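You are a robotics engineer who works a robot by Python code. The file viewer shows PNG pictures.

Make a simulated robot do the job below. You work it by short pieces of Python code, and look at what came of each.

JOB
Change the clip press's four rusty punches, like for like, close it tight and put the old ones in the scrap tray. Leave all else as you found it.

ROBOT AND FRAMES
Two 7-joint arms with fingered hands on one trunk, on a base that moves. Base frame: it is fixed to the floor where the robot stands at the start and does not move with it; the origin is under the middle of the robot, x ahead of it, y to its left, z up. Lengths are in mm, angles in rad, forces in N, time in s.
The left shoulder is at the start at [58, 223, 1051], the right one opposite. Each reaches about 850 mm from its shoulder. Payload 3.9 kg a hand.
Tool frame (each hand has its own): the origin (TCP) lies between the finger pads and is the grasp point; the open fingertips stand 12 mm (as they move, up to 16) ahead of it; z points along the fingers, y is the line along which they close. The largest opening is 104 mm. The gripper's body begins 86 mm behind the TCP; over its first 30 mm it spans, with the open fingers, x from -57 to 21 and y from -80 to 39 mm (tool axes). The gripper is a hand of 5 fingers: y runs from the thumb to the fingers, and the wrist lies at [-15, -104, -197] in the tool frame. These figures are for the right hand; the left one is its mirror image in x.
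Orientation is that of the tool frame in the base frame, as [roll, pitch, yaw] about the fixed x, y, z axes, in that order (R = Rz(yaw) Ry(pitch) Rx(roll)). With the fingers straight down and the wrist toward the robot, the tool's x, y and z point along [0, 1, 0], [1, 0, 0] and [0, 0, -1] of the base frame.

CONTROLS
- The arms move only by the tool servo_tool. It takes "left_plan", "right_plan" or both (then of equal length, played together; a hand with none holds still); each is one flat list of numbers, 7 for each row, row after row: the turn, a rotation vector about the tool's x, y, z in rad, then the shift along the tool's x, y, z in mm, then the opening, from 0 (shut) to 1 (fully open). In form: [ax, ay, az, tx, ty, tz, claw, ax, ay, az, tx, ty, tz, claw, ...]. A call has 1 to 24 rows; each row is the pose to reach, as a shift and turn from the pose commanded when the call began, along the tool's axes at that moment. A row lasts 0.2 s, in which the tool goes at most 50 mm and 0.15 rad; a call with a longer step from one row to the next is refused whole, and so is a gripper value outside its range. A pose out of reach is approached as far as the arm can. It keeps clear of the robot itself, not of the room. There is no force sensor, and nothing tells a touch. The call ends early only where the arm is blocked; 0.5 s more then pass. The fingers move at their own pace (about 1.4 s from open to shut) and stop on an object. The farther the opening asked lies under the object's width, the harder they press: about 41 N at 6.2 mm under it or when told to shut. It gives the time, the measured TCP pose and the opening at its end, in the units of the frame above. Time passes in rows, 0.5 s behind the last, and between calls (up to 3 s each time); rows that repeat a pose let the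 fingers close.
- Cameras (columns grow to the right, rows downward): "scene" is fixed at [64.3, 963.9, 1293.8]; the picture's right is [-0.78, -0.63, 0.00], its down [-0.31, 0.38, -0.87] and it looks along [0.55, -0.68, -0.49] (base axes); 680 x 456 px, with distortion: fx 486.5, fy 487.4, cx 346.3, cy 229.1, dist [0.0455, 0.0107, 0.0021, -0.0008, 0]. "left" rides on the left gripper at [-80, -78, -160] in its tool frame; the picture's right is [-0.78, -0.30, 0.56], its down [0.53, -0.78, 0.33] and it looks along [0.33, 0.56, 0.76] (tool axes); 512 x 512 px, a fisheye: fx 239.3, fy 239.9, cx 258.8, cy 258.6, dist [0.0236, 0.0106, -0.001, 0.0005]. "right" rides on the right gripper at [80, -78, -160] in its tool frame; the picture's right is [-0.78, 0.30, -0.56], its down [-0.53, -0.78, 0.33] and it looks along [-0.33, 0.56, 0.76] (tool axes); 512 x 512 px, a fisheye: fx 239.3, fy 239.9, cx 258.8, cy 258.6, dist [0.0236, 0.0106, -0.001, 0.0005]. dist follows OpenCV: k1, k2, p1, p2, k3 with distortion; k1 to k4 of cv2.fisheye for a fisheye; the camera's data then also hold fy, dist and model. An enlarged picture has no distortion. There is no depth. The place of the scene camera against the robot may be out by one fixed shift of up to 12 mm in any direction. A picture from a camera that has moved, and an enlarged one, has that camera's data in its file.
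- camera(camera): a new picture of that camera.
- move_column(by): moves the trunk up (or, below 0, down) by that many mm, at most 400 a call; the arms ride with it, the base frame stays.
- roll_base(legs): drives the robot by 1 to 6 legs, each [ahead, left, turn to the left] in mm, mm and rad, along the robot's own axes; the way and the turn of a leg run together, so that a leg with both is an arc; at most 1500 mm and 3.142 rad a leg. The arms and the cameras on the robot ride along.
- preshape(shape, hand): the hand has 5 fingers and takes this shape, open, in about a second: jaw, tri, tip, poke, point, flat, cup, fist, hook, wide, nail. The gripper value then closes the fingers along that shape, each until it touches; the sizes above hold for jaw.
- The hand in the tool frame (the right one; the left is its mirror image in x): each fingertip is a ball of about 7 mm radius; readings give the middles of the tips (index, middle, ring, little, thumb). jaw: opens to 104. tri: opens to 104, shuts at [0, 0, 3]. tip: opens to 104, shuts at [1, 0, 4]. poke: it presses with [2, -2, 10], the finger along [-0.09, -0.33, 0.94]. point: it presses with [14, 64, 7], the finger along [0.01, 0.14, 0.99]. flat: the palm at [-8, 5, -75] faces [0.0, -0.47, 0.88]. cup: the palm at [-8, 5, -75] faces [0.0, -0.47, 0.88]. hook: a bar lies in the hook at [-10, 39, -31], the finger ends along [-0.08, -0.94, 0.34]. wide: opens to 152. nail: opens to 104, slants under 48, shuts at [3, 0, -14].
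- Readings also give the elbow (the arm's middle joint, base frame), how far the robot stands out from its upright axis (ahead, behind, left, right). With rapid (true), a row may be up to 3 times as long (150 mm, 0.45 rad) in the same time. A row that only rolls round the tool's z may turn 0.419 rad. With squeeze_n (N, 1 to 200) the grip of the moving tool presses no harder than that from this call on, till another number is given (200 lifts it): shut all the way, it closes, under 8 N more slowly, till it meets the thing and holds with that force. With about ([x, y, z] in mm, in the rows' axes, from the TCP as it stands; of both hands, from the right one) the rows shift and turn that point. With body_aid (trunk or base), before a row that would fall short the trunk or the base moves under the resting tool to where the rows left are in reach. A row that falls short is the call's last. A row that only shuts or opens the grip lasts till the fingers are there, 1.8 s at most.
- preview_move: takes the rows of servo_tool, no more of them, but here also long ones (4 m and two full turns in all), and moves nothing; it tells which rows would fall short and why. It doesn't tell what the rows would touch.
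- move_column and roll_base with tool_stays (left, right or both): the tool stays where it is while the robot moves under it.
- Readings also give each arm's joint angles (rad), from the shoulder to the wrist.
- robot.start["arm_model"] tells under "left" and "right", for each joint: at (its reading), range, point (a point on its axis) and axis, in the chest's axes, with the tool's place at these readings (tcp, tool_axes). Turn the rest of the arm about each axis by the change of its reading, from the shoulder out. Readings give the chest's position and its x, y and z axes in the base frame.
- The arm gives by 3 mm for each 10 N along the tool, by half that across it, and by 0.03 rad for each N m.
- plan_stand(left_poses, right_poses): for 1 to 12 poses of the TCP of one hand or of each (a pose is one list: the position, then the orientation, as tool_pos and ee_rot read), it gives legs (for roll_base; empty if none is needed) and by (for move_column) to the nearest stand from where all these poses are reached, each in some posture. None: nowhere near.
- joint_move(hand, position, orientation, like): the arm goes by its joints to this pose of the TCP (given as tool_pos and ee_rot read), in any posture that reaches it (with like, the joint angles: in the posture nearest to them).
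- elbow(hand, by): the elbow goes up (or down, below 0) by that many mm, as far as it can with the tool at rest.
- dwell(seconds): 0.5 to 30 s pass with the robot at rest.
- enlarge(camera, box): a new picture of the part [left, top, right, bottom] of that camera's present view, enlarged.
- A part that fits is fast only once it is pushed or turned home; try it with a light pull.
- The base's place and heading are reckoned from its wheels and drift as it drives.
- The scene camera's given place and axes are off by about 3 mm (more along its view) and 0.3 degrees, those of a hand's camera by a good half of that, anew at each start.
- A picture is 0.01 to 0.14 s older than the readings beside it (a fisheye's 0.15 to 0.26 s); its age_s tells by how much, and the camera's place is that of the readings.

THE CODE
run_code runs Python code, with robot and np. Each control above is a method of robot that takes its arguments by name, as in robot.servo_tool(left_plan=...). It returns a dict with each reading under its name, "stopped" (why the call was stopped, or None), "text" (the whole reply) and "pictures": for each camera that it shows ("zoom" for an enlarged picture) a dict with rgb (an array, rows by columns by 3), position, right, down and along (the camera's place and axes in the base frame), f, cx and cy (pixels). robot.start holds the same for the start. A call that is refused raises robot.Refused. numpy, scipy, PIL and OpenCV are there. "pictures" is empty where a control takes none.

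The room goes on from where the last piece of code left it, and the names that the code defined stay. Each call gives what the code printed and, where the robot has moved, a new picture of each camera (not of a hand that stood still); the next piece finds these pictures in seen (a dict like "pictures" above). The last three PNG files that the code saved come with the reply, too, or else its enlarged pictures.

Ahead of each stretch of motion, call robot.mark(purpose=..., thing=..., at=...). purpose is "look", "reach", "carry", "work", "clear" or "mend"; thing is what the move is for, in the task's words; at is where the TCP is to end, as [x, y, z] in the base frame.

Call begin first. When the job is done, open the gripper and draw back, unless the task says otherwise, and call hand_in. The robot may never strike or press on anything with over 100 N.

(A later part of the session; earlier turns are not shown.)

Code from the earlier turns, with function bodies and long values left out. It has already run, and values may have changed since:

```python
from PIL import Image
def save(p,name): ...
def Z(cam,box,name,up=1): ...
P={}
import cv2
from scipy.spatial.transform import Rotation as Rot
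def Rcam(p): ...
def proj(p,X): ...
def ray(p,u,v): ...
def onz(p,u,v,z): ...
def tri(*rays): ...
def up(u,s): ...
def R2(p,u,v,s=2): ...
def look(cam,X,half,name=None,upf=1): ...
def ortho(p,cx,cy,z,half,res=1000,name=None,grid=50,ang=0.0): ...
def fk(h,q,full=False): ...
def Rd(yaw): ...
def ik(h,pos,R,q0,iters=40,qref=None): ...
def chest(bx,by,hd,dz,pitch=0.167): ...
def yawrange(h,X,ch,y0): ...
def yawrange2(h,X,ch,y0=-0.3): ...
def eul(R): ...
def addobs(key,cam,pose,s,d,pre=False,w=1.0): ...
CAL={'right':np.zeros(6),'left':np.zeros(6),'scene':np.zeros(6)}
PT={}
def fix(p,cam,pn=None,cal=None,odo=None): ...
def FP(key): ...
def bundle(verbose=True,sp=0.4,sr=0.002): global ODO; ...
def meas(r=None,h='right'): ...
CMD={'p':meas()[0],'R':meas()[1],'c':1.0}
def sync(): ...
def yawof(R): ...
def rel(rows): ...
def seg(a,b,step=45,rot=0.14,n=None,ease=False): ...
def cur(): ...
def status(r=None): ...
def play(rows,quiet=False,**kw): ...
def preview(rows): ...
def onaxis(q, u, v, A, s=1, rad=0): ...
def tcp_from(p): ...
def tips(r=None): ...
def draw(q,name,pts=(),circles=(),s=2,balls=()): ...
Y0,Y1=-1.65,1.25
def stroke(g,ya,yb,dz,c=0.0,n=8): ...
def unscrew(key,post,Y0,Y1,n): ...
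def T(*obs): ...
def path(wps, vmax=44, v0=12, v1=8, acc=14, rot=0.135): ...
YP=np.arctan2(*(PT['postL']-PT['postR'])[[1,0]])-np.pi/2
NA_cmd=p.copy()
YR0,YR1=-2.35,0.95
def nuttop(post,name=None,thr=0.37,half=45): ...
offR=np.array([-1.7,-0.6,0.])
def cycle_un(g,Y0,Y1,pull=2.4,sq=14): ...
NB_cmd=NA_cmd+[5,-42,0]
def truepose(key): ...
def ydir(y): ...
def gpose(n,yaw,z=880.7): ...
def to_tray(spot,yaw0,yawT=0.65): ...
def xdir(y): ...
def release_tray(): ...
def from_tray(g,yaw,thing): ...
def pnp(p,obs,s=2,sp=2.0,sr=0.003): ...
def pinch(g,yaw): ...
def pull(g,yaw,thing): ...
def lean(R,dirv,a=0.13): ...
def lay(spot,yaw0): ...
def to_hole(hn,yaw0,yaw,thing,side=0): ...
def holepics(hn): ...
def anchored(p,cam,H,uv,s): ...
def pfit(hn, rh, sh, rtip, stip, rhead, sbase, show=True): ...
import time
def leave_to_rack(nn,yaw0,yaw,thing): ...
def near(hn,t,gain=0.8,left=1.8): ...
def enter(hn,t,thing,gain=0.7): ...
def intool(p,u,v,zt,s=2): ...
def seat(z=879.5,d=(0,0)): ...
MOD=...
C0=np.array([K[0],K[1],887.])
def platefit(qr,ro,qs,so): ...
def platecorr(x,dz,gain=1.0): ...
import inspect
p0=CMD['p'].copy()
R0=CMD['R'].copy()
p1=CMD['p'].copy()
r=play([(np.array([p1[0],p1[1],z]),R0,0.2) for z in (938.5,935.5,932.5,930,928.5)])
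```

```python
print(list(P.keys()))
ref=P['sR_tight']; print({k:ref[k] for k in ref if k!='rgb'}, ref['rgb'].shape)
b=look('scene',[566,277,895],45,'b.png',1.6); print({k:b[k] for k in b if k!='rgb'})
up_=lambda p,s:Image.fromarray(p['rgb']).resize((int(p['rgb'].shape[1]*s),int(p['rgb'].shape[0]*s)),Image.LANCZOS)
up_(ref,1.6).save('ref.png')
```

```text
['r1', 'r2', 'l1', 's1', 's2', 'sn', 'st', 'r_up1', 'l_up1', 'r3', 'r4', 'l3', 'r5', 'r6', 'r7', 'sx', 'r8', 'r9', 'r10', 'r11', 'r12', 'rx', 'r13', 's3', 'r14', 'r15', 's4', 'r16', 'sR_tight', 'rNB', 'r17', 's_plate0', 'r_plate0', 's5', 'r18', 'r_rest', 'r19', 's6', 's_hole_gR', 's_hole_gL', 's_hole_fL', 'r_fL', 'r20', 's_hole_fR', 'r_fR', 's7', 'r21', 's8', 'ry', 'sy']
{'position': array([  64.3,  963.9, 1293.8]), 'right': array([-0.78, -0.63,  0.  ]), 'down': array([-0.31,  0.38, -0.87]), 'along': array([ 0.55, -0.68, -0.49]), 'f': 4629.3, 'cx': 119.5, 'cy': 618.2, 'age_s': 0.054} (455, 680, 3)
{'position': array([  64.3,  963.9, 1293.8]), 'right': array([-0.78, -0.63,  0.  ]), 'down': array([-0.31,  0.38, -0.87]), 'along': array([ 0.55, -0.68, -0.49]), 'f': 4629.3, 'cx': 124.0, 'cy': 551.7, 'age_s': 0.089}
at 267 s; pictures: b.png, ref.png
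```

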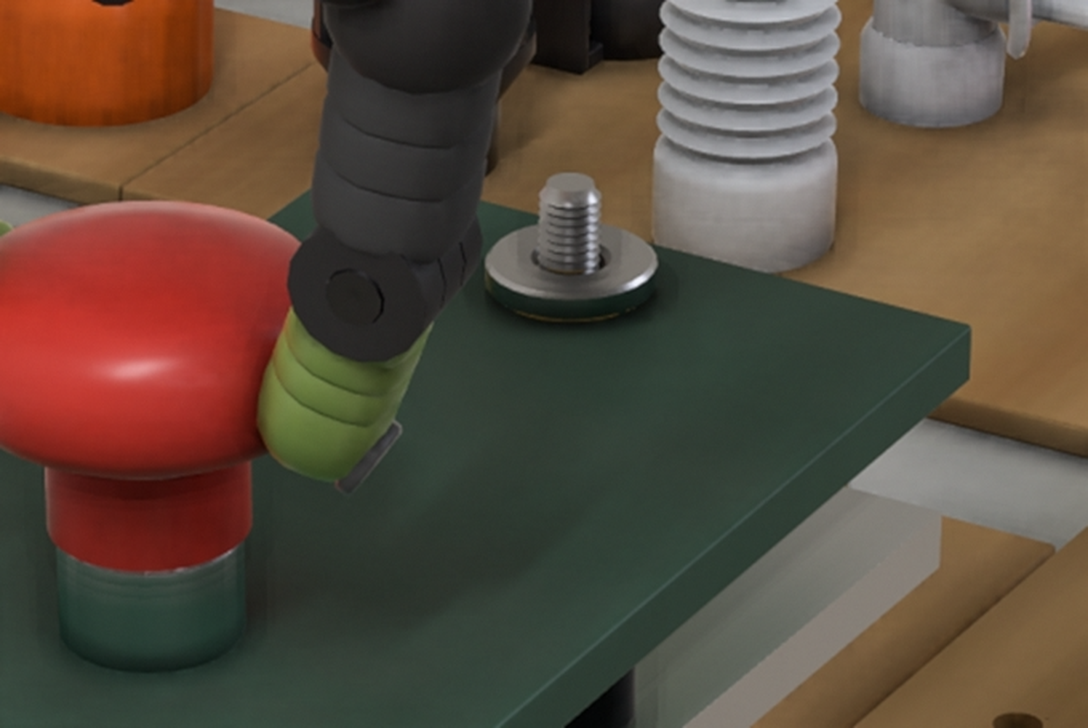

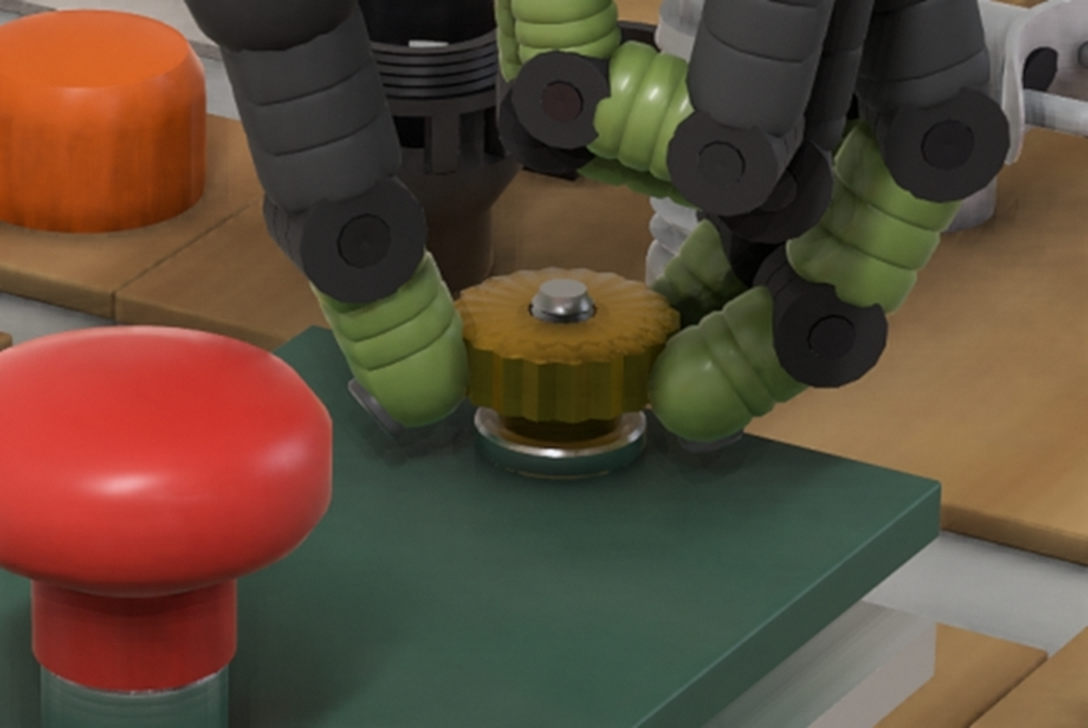

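```python
print({k:np.round(v,1).tolist() for k,v in MOD.items()},C0)
print(P['s_plate0']['f'],P['s_plate0']['cx'],P['s_plate0']['cy'],P['s_plate0']['rgb'].shape)
s0=P['s_plate0']
base=robot.camera(camera='scene')['pictures']['scene']
c=look('scene',[553,378,885],150,'c.png',1.6); print(c['f'],c['cx'],c['cy'])
up_(s0,1.6).save('ref.png')
h=look('right',[545,440,885],140,'h.png',2)
```

```text
{'FL': [492.1, 488.1, 887.3], 'BL': [584.5, 500.1, 887.1], 'FR': [521.4, 254.8, 886.8], 'wL': [540.3, 478.7, 890.6], 'wR': [565.8, 276.8, 890.6]} [553.18 377.79 887.  ]
2056.0 362.3 283.0 (455, 680, 3)
1315.1 354.1 251.1
at 267 s; pictures: c.png, ref.png, h.png
```

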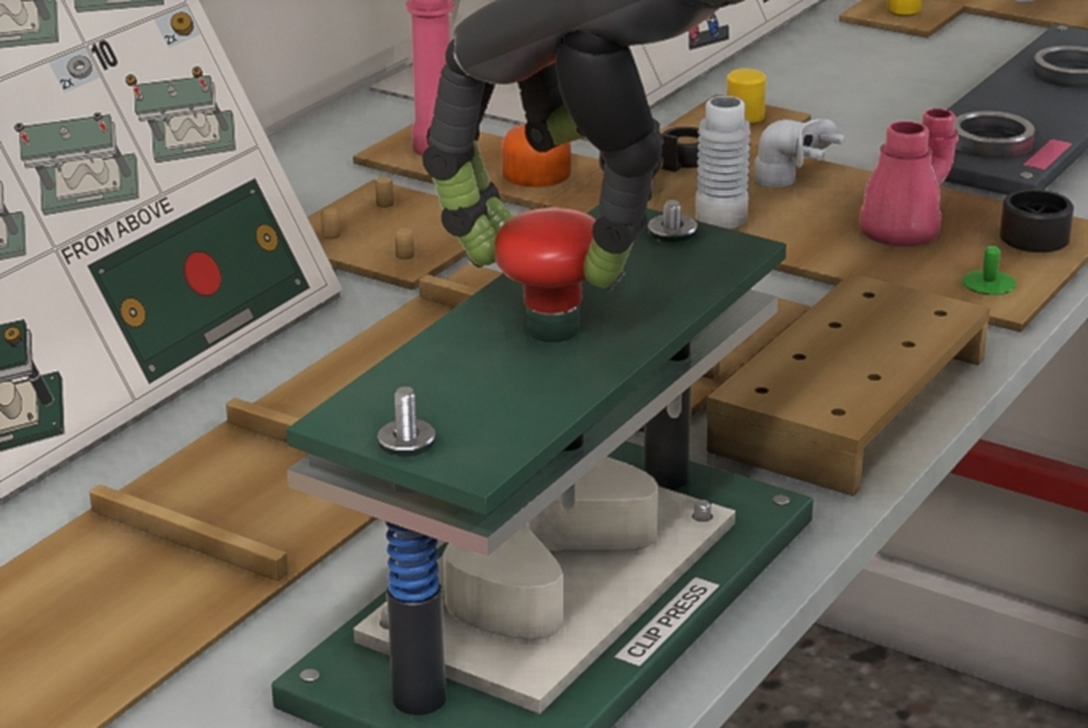

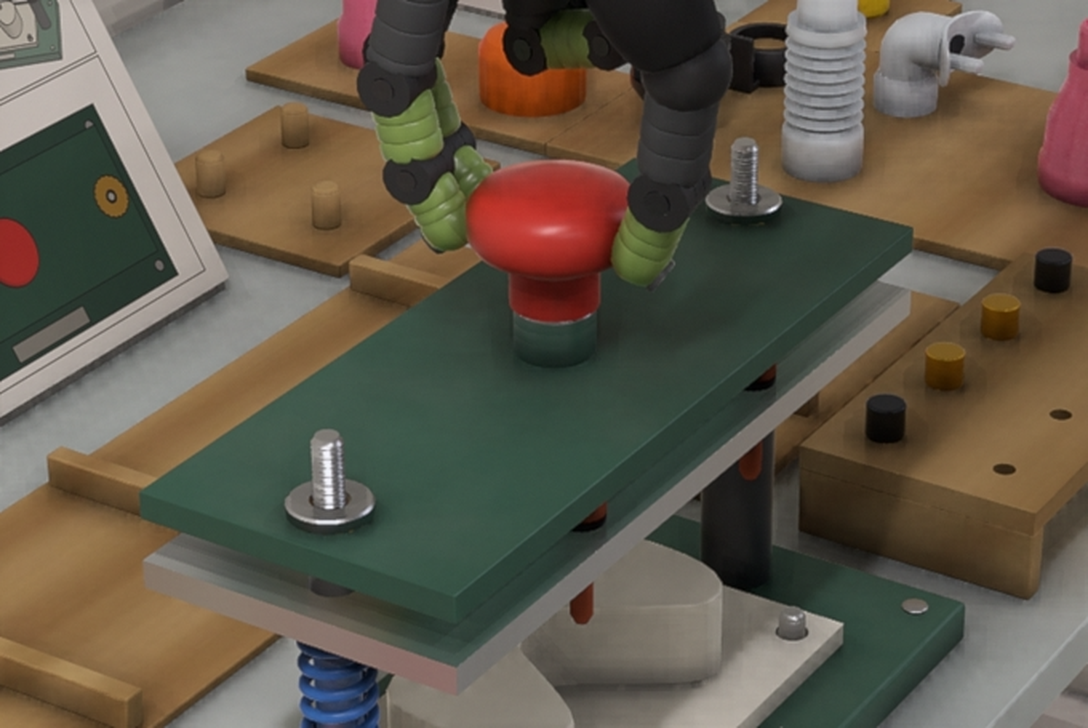

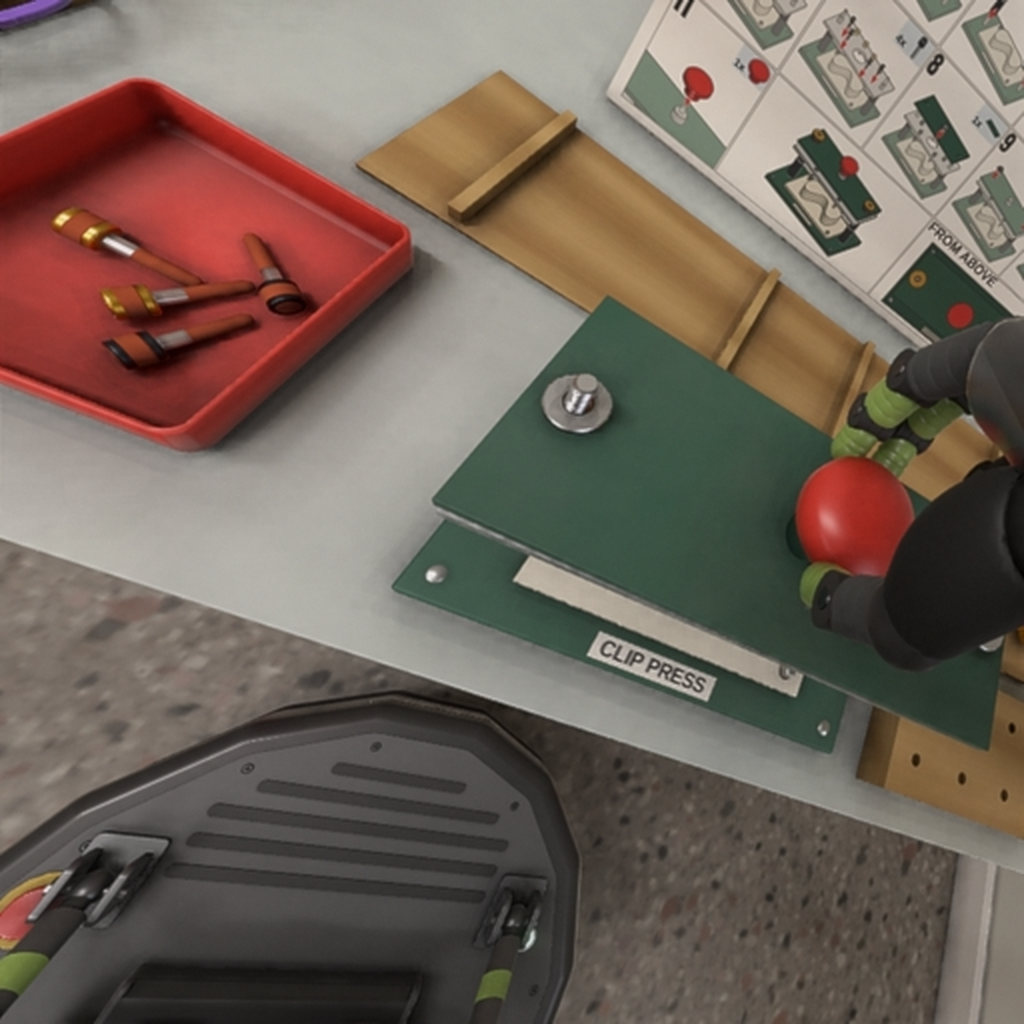

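```python
def rewarp(p,ref):
    s=ref['f']/p['f']; M=np.array([[s,0,ref['cx']-s*p['cx']],[0,s,ref['cy']-s*p['cy']]])
    q=dict(ref); q['rgb']=cv2.warpAffine(p['rgb'],M,ref['rgb'].shape[1::-1],flags=cv2.INTER_CUBIC); return q
c=look('scene',[553,378,895],97)
print(c['f'],c['cx'],c['cy'])
cw=rewarp(c,s0)
up_(cw,1.6).save('c.png')
def crop(p,u,v,h=25,s=8):
    return np.array(Image.fromarray(p['rgb'][int(v/1.6)-h:int(v/1.6)+h,int(u/1.6)-h:int(u/1.6)+h]).resize((2*h*s,2*h*s),Image.BICUBIC))
rows=[np.hstack([crop(p,u,v,28,6) for u,v in ((150,520),(455,630),(905,255),(744,185))]) for p in (s0,cw)]
Image.fromarray(np.vstack(rows)).save('cmp.png')
```

```text
2000.8 361.6 283.6
at 267 s; pictures: c.png, cmp.png
```

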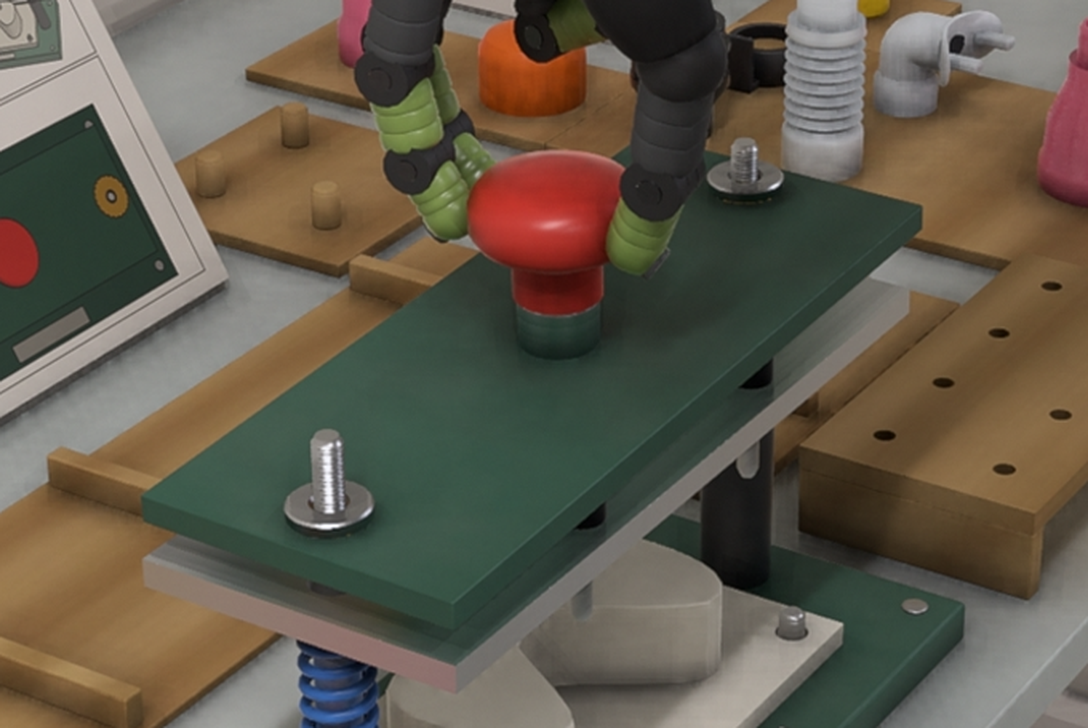

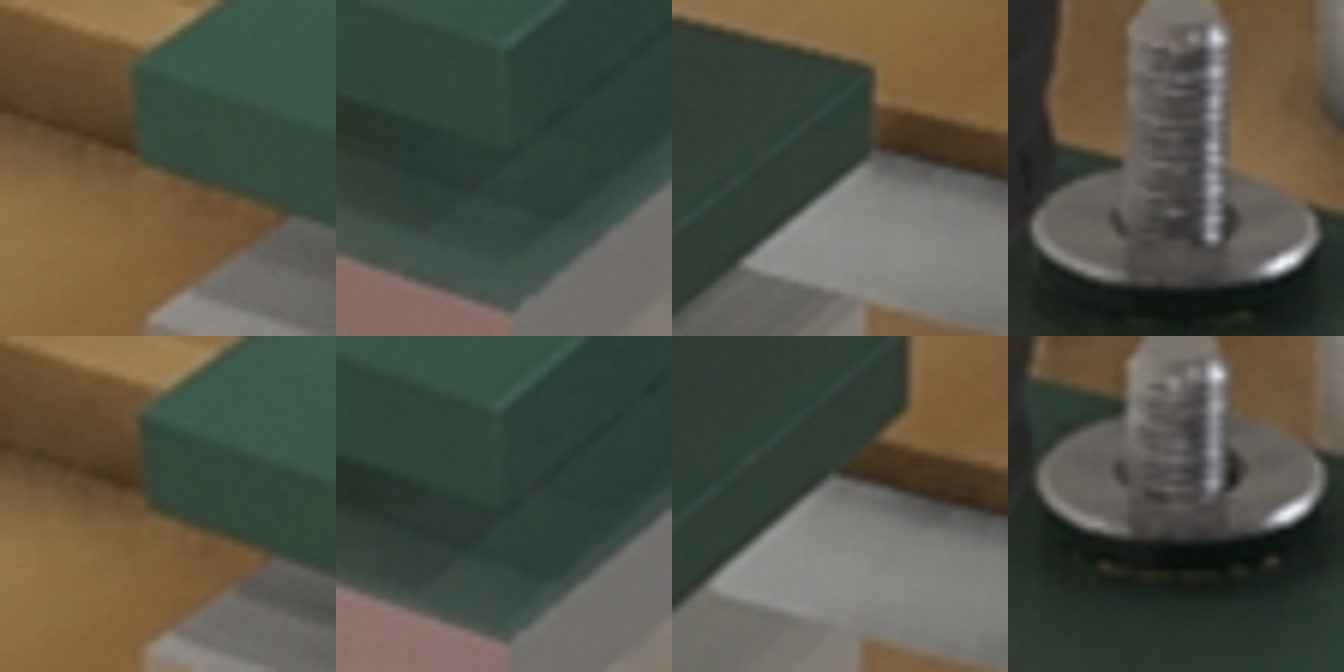

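```python
p1=CMD['p'].copy(); R1=CMD['R'].copy(); pl=np.array(PT['postL'])
def about(d,z):
    dR=Rot.from_euler('z',d).as_matrix(); p=pl+dR@(p1-pl); p[2]=z; p[1]+=0.8*d/0.015
    return (p,dR@R1,0.2)
r=play([about(0.005,931),about(0.012,931.5),about(0.016,930.5),about(0.016,928.5),about(0.016,927.5)])
time.sleep(1.2)
cw=rewarp(look('scene',[553,378,895],97),s0); up_(cw,1.6).save('c.png')
rows=[np.hstack([crop(p,u,v,28,6) for u,v in ((150,520),(455,630),(905,255),(744,185))]) for p in (s0,cw)]
Image.fromarray(np.vstack(rows)).save('cmp.png')
```

```text
t 267.7 pos [552.1 380.3 928.8] yaw 0.123 err [-0.36  0.03  1.3 ] rot err(mrad) [ 2. -8.  2.] w 35.2 stopped None
at 268 s; pictures: scene, c.png, cmp.png
```

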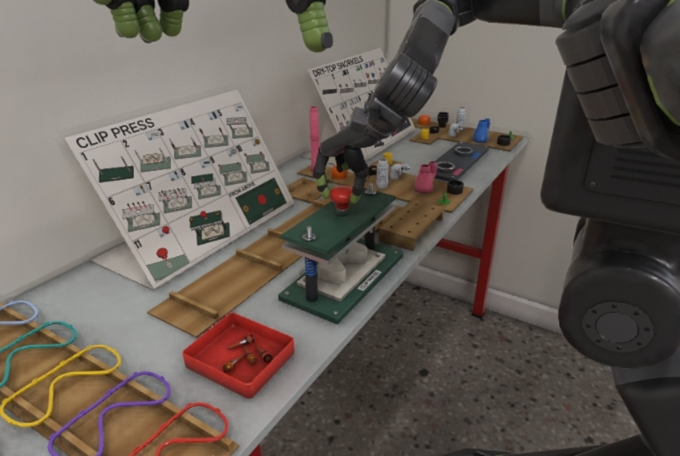

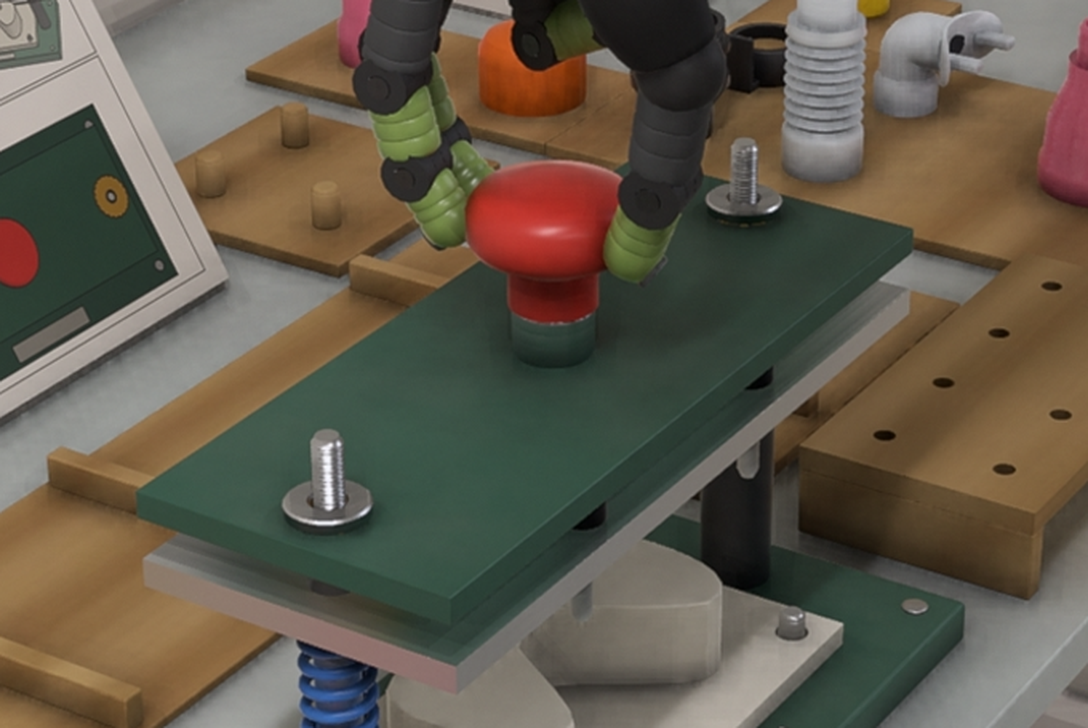

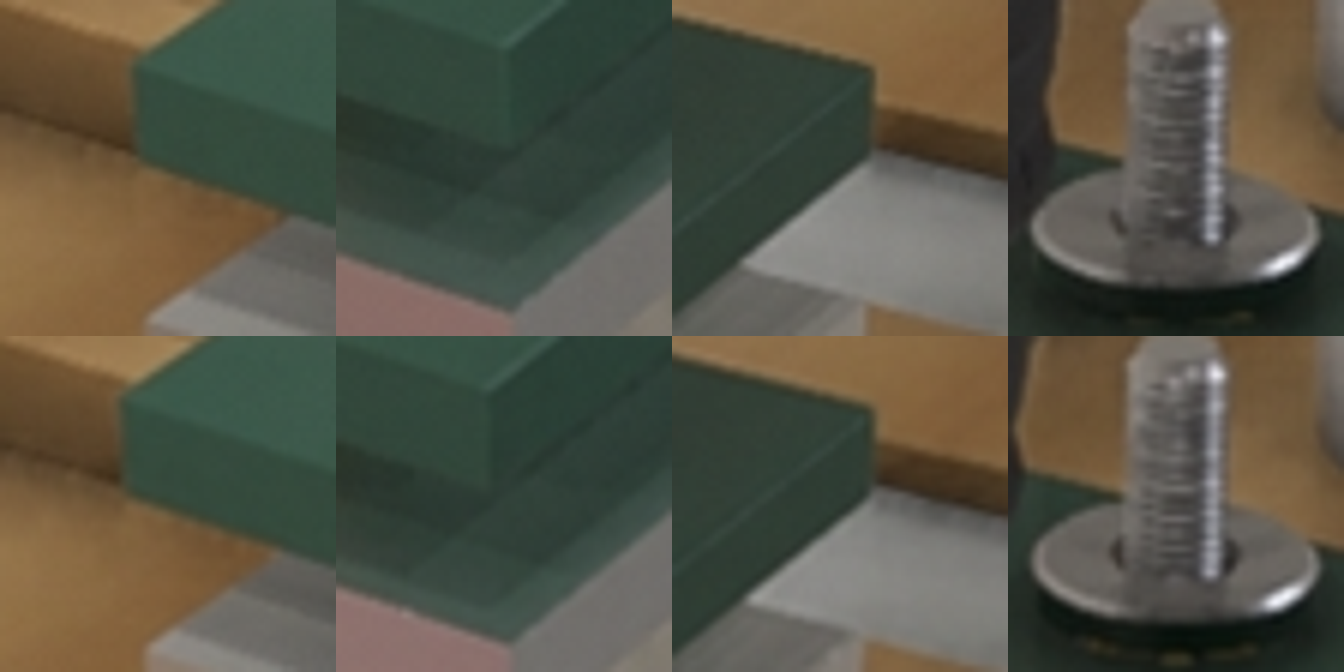

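```python
print(NA_cmd,NB_cmd,YP, PT['nutA'])
p1=CMD['p'].copy(); R1=CMD['R'].copy()
robot.mark(purpose='clear',thing='top plate',at=[p1[0],p1[1],965])
r=play([(p1+[0,0,1],R1,0.62)]+seg((p1+[0,0,1],R1,0.62),(p1+[0,0,10],R1,0.62),n=1)+seg((p1+[0,0,10],R1,0.62),(p1+[0,0,32],Rd(YP),0.62),n=1))
hov=np.array([NA_cmd[0],NA_cmd[1],800])
robot.mark(purpose='reach',thing='thumb nut',at=list(NA_cmd))
rows=path([([562,350,975],YP,0.55),([605,235,960],YP,0.44),([645,152,880],YP,0.42),(hov,YP,0.42)],v0=22)
print(len(rows)); print(preview(rows))
r=play(rows)
time.sleep(1.3)
h=look('right',[656,120,765],70,'h.png',2)
c=look('scene',[553,378,895],97,'c.png',1.6)
```

```text
[654.5 135.  770.5] [659.5  93.  770.5] 0.1269143053971229 [655.89 136.7  770.14]
t 269.9 pos [551.5 381.6 959. ] yaw 0.131 err [-0.96  1.33 -0.5 ] rot err(mrad) [ 0. -3.  4.] w 64.5 stopped None
11
every row is in reach
right fingertips at the last pose, as now bent (base frame): [[693.0, 151.0, 796.0], [696.0, 133.0, 796.0], [652.0, 111.0, 854.0], [652.0, 100.0, 861.0], [615.0, 131.0, 796.0]]
t 272.5 pos [657.1 136.9 799. ] yaw 0.131 err [ 2.6  1.9 -1. ] rot err(mrad) [ 0. -3.  4.] w 43.4 stopped None
at 273 s; pictures: scene, right, h.png, c.png
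```

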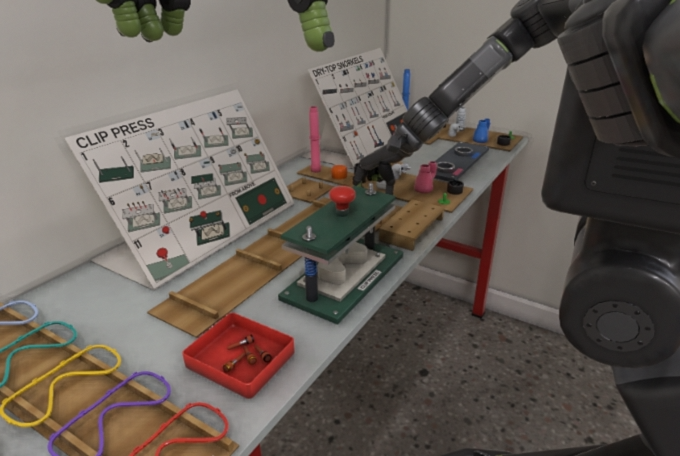

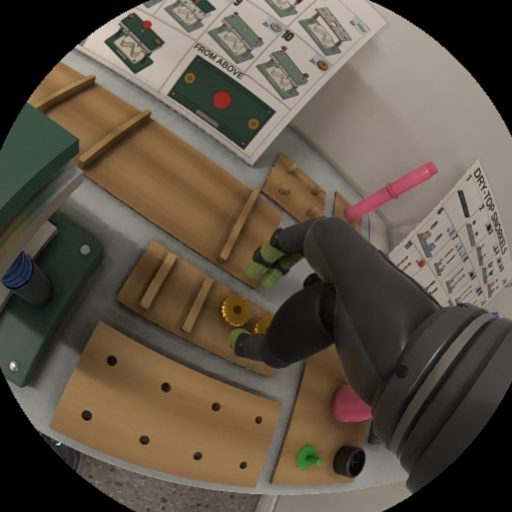

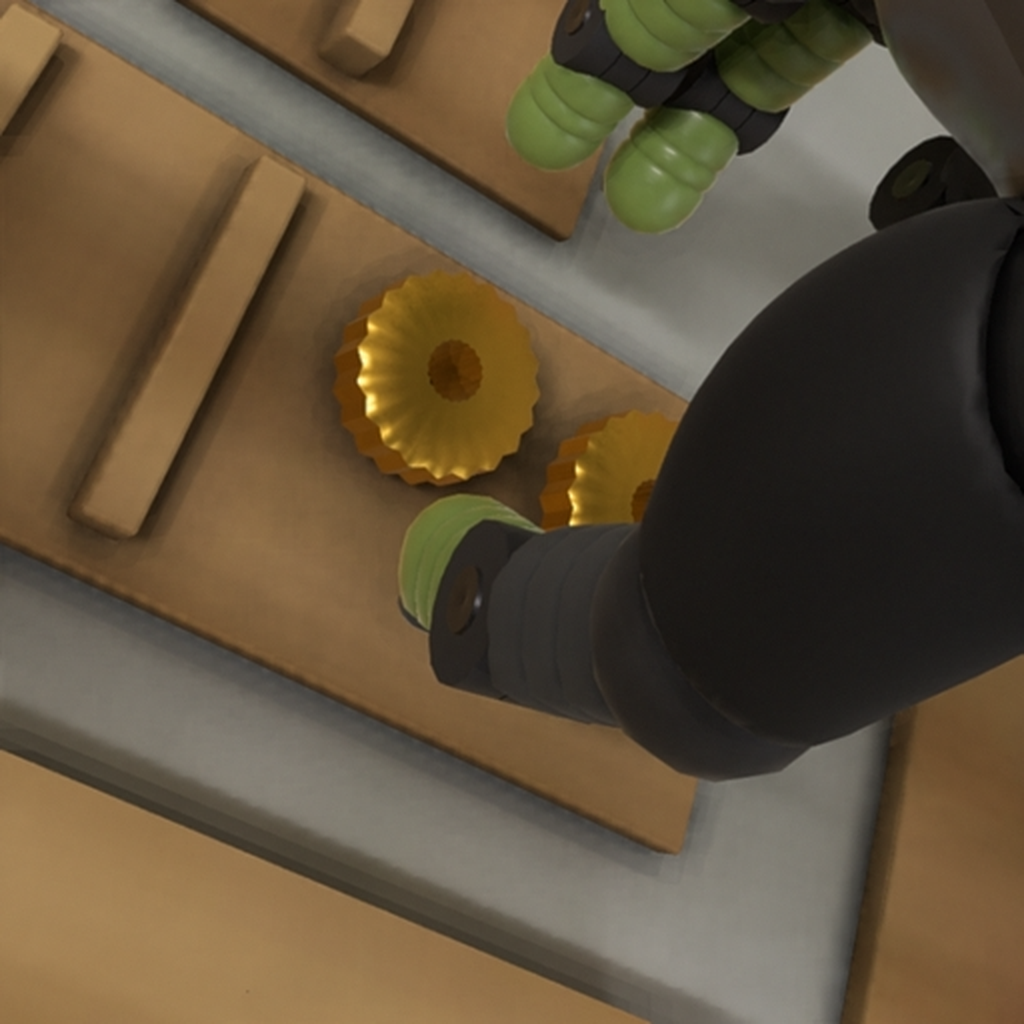

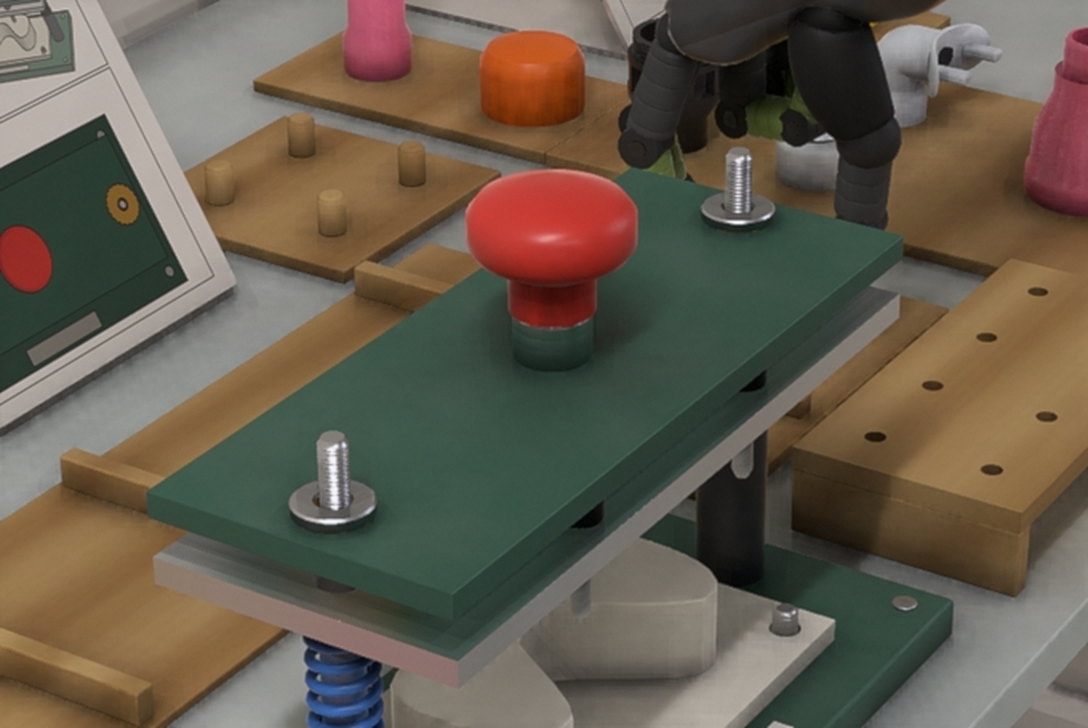

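```python
q=fix(h,'right')
print(onz(q,up(455,2),up(371,2),770.2), meas()[0])
for z in (27,29,31): print(z,intool(h,up(455,2),up(371,2),z))
print(onz(q,up(657,2),up(503,2),770.2))
# nut radius check: rim points
for uv in ((538,385),(358,378),(442,272),(440,480)):
    print(onz(q,up(uv[0],2),up(uv[1],2),768.5))
```

```text
[657.77 137.63 770.2 ] [657.1 136.9 799. ]
27 [41.63  5.43 27.  ]
29 [41.21  6.31 29.  ]
31 [40.79  7.2  31.  ]
[660.47  98.87 770.2 ]
[664.79 124.29 768.5 ]
[649.   149.16 768.5 ]
[669.81 146.16 768.5 ]
[644.14 131.29 768.5 ]
at 273 s; pictures: none, as the robot has not moved
```

```python
gA=np.array([655.0,135.6,770.3])
robot.mark(purpose='reach',thing='thumb nut',at=list(gA))
r=play([(gA+[0,0,16],Rd(YP),0.42),(gA+[0,0,5],Rd(YP),0.42),(gA,Rd(YP),0.42),(gA,Rd(YP),0.12)],squeeze_n=14)
print(np.array(r['right_fingertips'])[[0,1,4]])
time.sleep(1)
h=look('right',[657,137,770],45,'h.png',2)
print(intool.__name__, meas()[0])
```

```text
t 274.9 pos [656.1 137.5 769.7] yaw 0.131 err [ 1.1  1.9 -0.6] rot err(mrad) [ 0. -3.  4.] w 22.9 stopped None
[[  9.8  17.6   4.1]
 [ -9.   19.6   4. ]
 [ -0.1 -19.1   3.6]]
intool [656.1 137.5 769.7]
at 275 s; pictures: scene, right, h.png
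```

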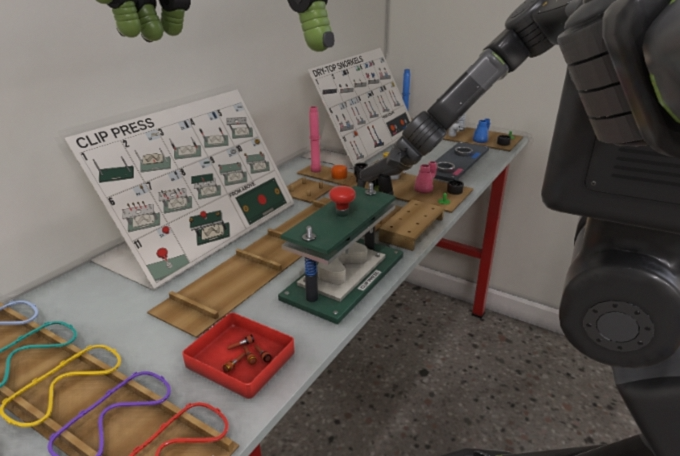

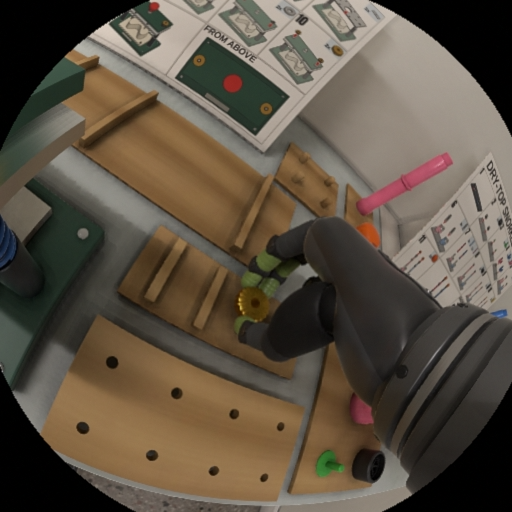

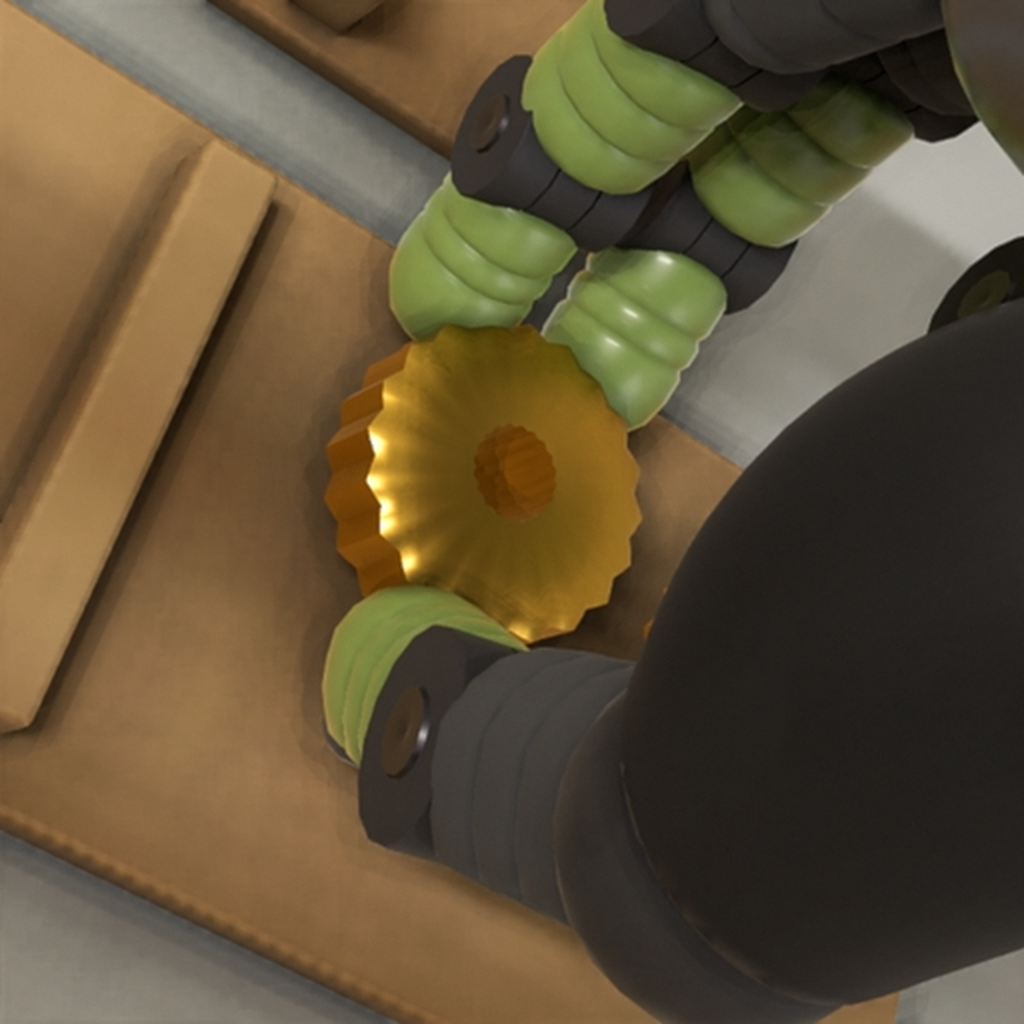

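```python
print('nut in tool',intool(h,515,472,-0.5))
pL=np.array(PT['postL']); pR=np.array(PT['postR']); print(pL,pR,Y0,Y1,YR0,YR1,offR)
hov=np.array([pL[0],pL[1],936.])
robot.mark(purpose='carry',thing='thumb nut',at=[pL[0],pL[1],909])
rows=path([(gA+[0,0,30],YP,0.12),([648,160,885],0.25,0.12),([610,260,965],0.6,0.12),([570,390,980],1.0,0.12),([543,468,962],1.22,0.12),(hov,Y1,0.12)],v0=8,v1=6)
print(len(rows)); print(preview(rows))
r=play(rows)
print(np.array(r['right_fingertips'])[[0,1,4]])
time.sleep(1.5)
h=look('right',[pL[0],pL[1],920],45,'h.png',2)
a=look('scene',[pL[0],pL[1],915],45,'a.png',1.6)
```

```text
nut in tool [-0.31  0.15 -0.5 ]
[540.27 478.74 908.97] [565.82 276.76 908.83] -1.65 1.25 -2.35 0.95 [-1.7 -0.6  0. ]
15
every row is in reach
right fingertips at the last pose, as now bent (base frame): [[536.0, 499.0, 932.0], [554.0, 495.0, 932.0], [561.0, 465.0, 997.0], [571.0, 461.0, 1003.0], [534.0, 462.0, 932.0]]
t 278.6 pos [540.3 479.5 934.7] yaw 1.252 err [ 0.03  0.76 -1.3 ] rot err(mrad) [-5. -3.  2.] w 22.5 stopped None
[[  8.   17.1   3.6]
 [ -9.   19.6   4. ]
 [ -2.1 -19.    3.4]]
at 279 s; pictures: scene, right, h.png, a.png
```

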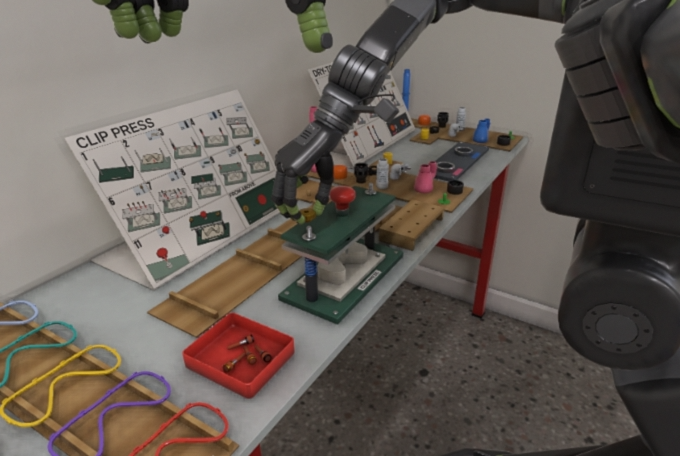

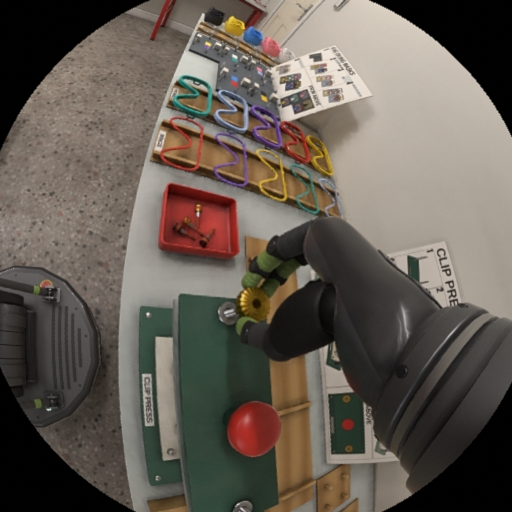

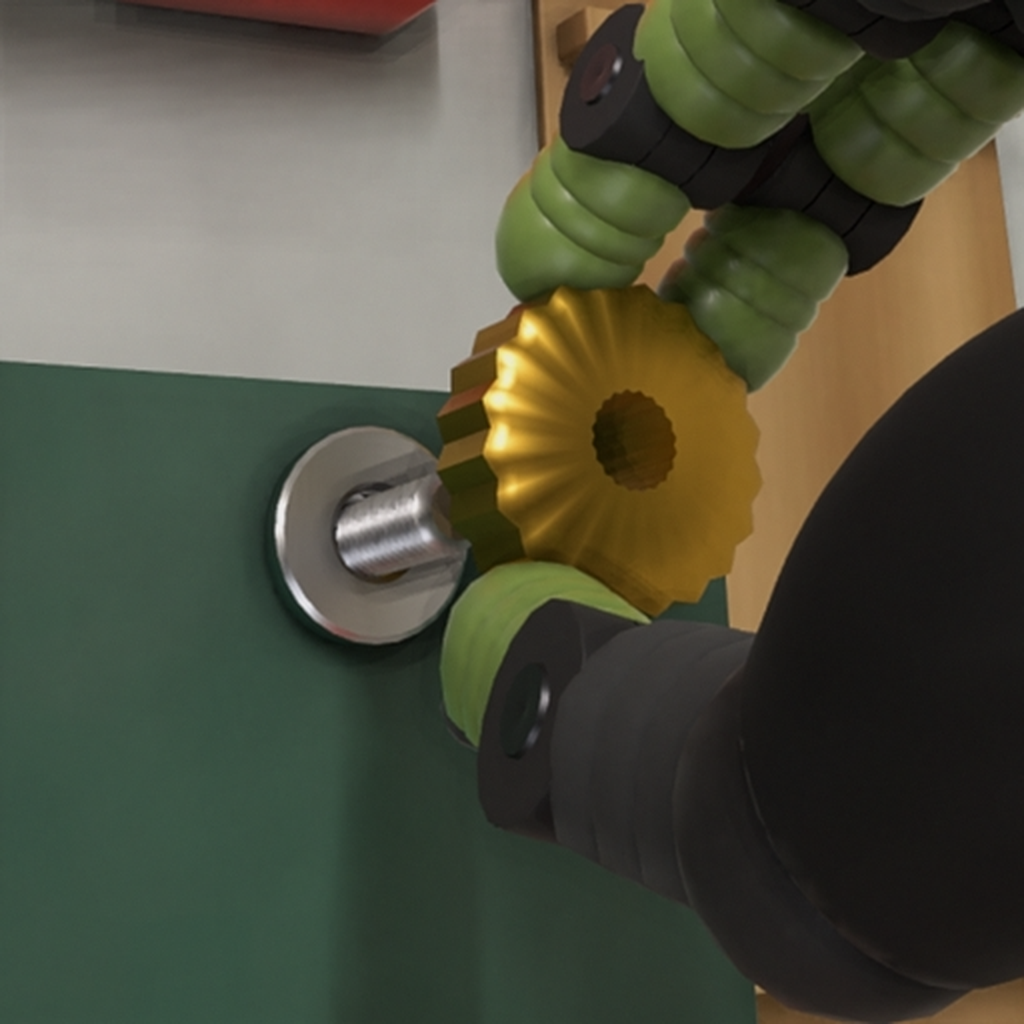

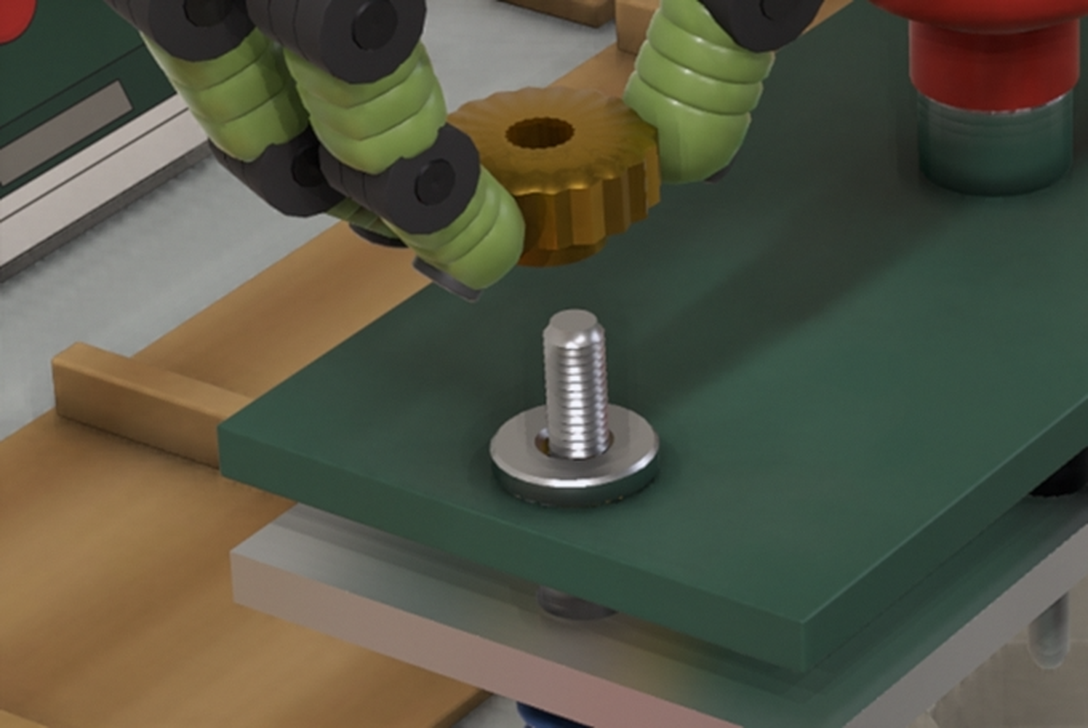

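```python
qa=fix(a,'scene'); qh=fix(h,'right')
print('scene: hole',onaxis(qa,540,132,pL,1.6),'post top',onaxis(qa,574,320,pL,1.6))
print('hand: hole in tool',intool(h,634,440,-0.5),' post foot',onz(qh,up(378,2),up(533,2),890.6))
a2=look('scene',[pL[0],pL[1],924],20,'a2.png',1.6)
h2=look('right',[pL[0],pL[1],925],28,'h2.png',2)
print(a2['f'],h2['f'])
```

```text
scene: hole (np.float64(936.5), 3.2) post top (np.float64(909.1), 0.0)
hand: hole in tool [-1.69  0.32 -0.5 ]  post foot [541.09 478.95 890.6 ]
7772.0 1745.7
at 279 s; pictures: a2.png, h2.png
```

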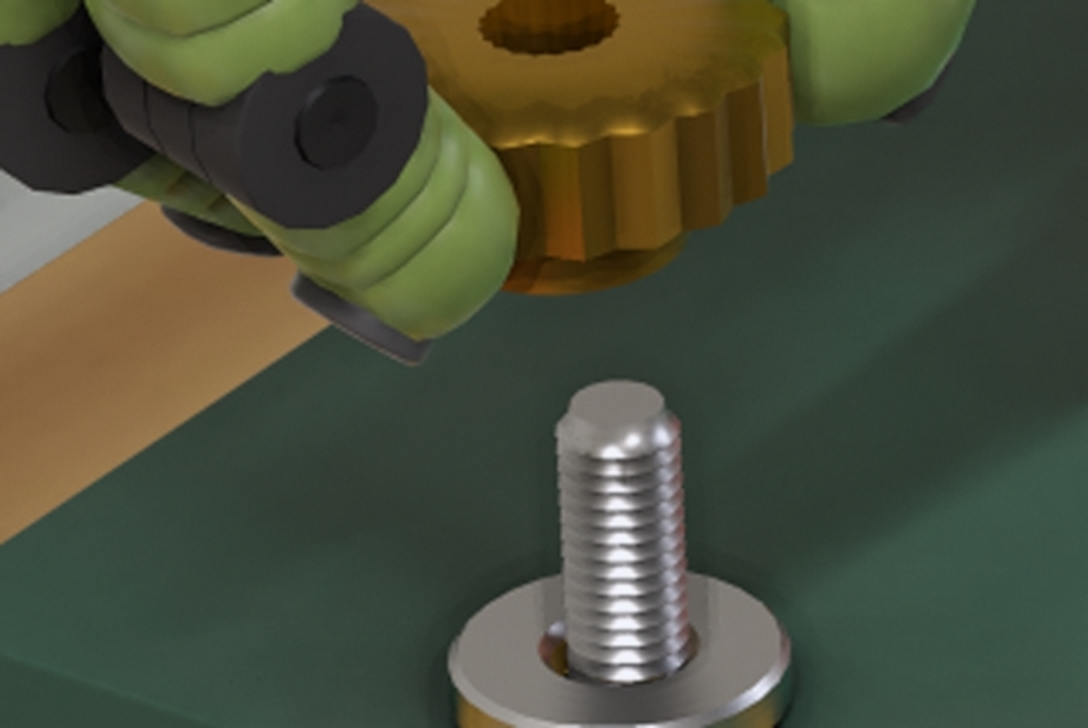

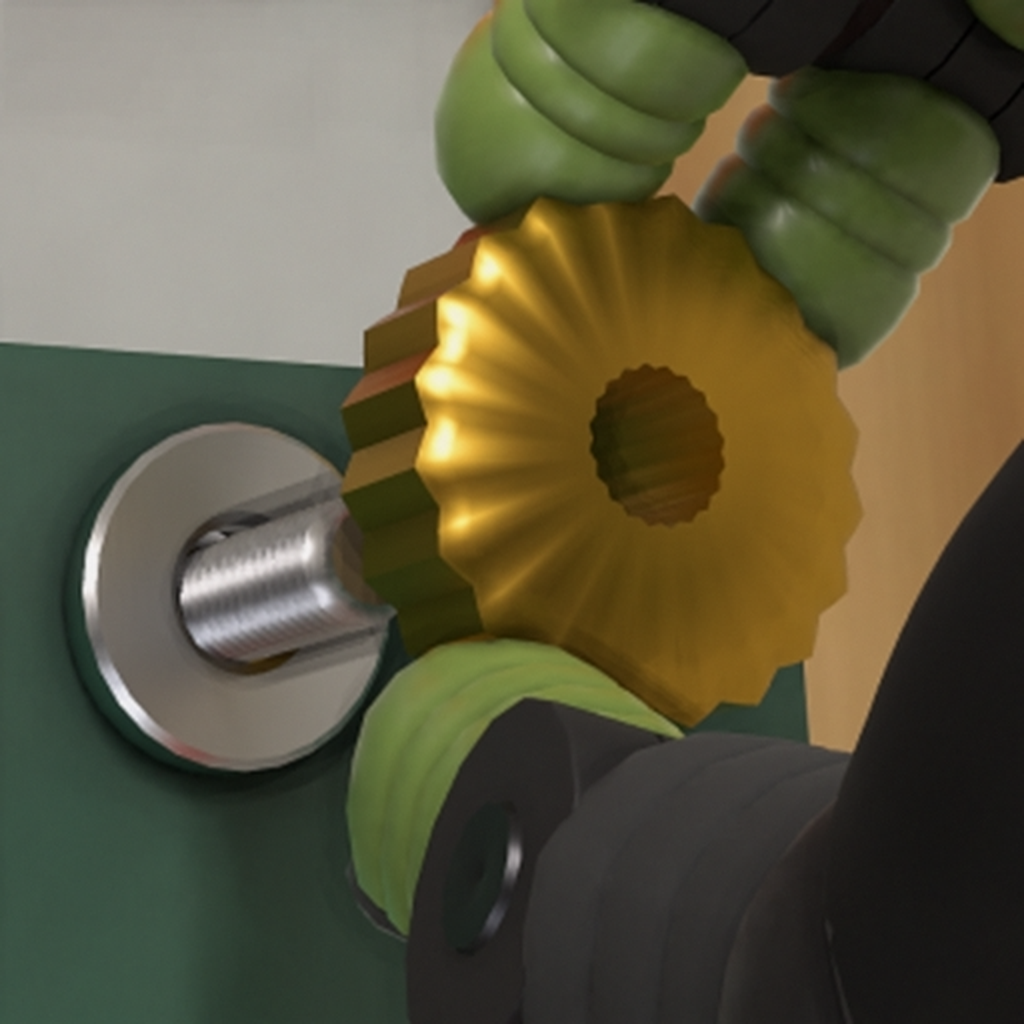

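```python
qa2=fix(a2,'scene'); qh2=fix(h2,'right')
print(CAL)
print('scene',onaxis(qa2,549,20,pL,1.6),onaxis(qa2,616,402,pL,1.6),onaxis(qa2,618,655,pL,1.6))
print('hand cam pos',qh2['position'],tcp_from(h2))
for z in (932,934,936): print(z,onz(qh2,up(657,2),up(445,2),z))
print('foot',onz(qh2,up(238,2),up(598,2),890.6))
draw(qh2,'d.png',pts=[pL],circles=[([pL[0],pL[1],890.6],11),([pL[0],pL[1],890.6],4),([pL[0],pL[1],907],4),(onz(qh2,up(657,2),up(445,2),935.2),4),(onz(qh2,up(657,2),up(445,2),935.2)-[0,0,1.5],15)])
draw(qa,'e.png',pts=[pL],circles=[([pL[0],pL[1],890.6],11),([pL[0],pL[1],907],4),(onz(qh2,up(657,2),up(445,2),935.2),4),(onz(qh2,up(657,2),up(445,2),935.2)-[0,0,1.5],15)],s=1.6)
```

```text
{'right': array([ 0.29, -0.96,  0.58,  0.  , -0.  , -0.  ]), 'left': array([-0.87, -0.69,  0.78,  0.  ,  0.  ,  0.  ]), 'scene': array([ -0.52,   9.24, -10.88,   0.  ,   0.  ,  -0.  ])}
scene (np.float64(936.5), 3.2) (np.float64(909.1), 0.2) (np.float64(890.6), 0.8)
hand cam pos [ 439.68  433.52 1094.24] (array([541.4 , 480.95, 934.57]), array([[-0.95,  0.31,  0.  ],
       [ 0.31,  0.95, -0.  ],
       [-0.01, -0.  , -1.  ]]))
932 [545.05 481.62 932.  ]
934 [543.75 481.03 934.  ]
936 [542.46 480.44 936.  ]
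foot [540.43 478.61 890.6 ]
at 279 s; pictures: d.png, e.png
```

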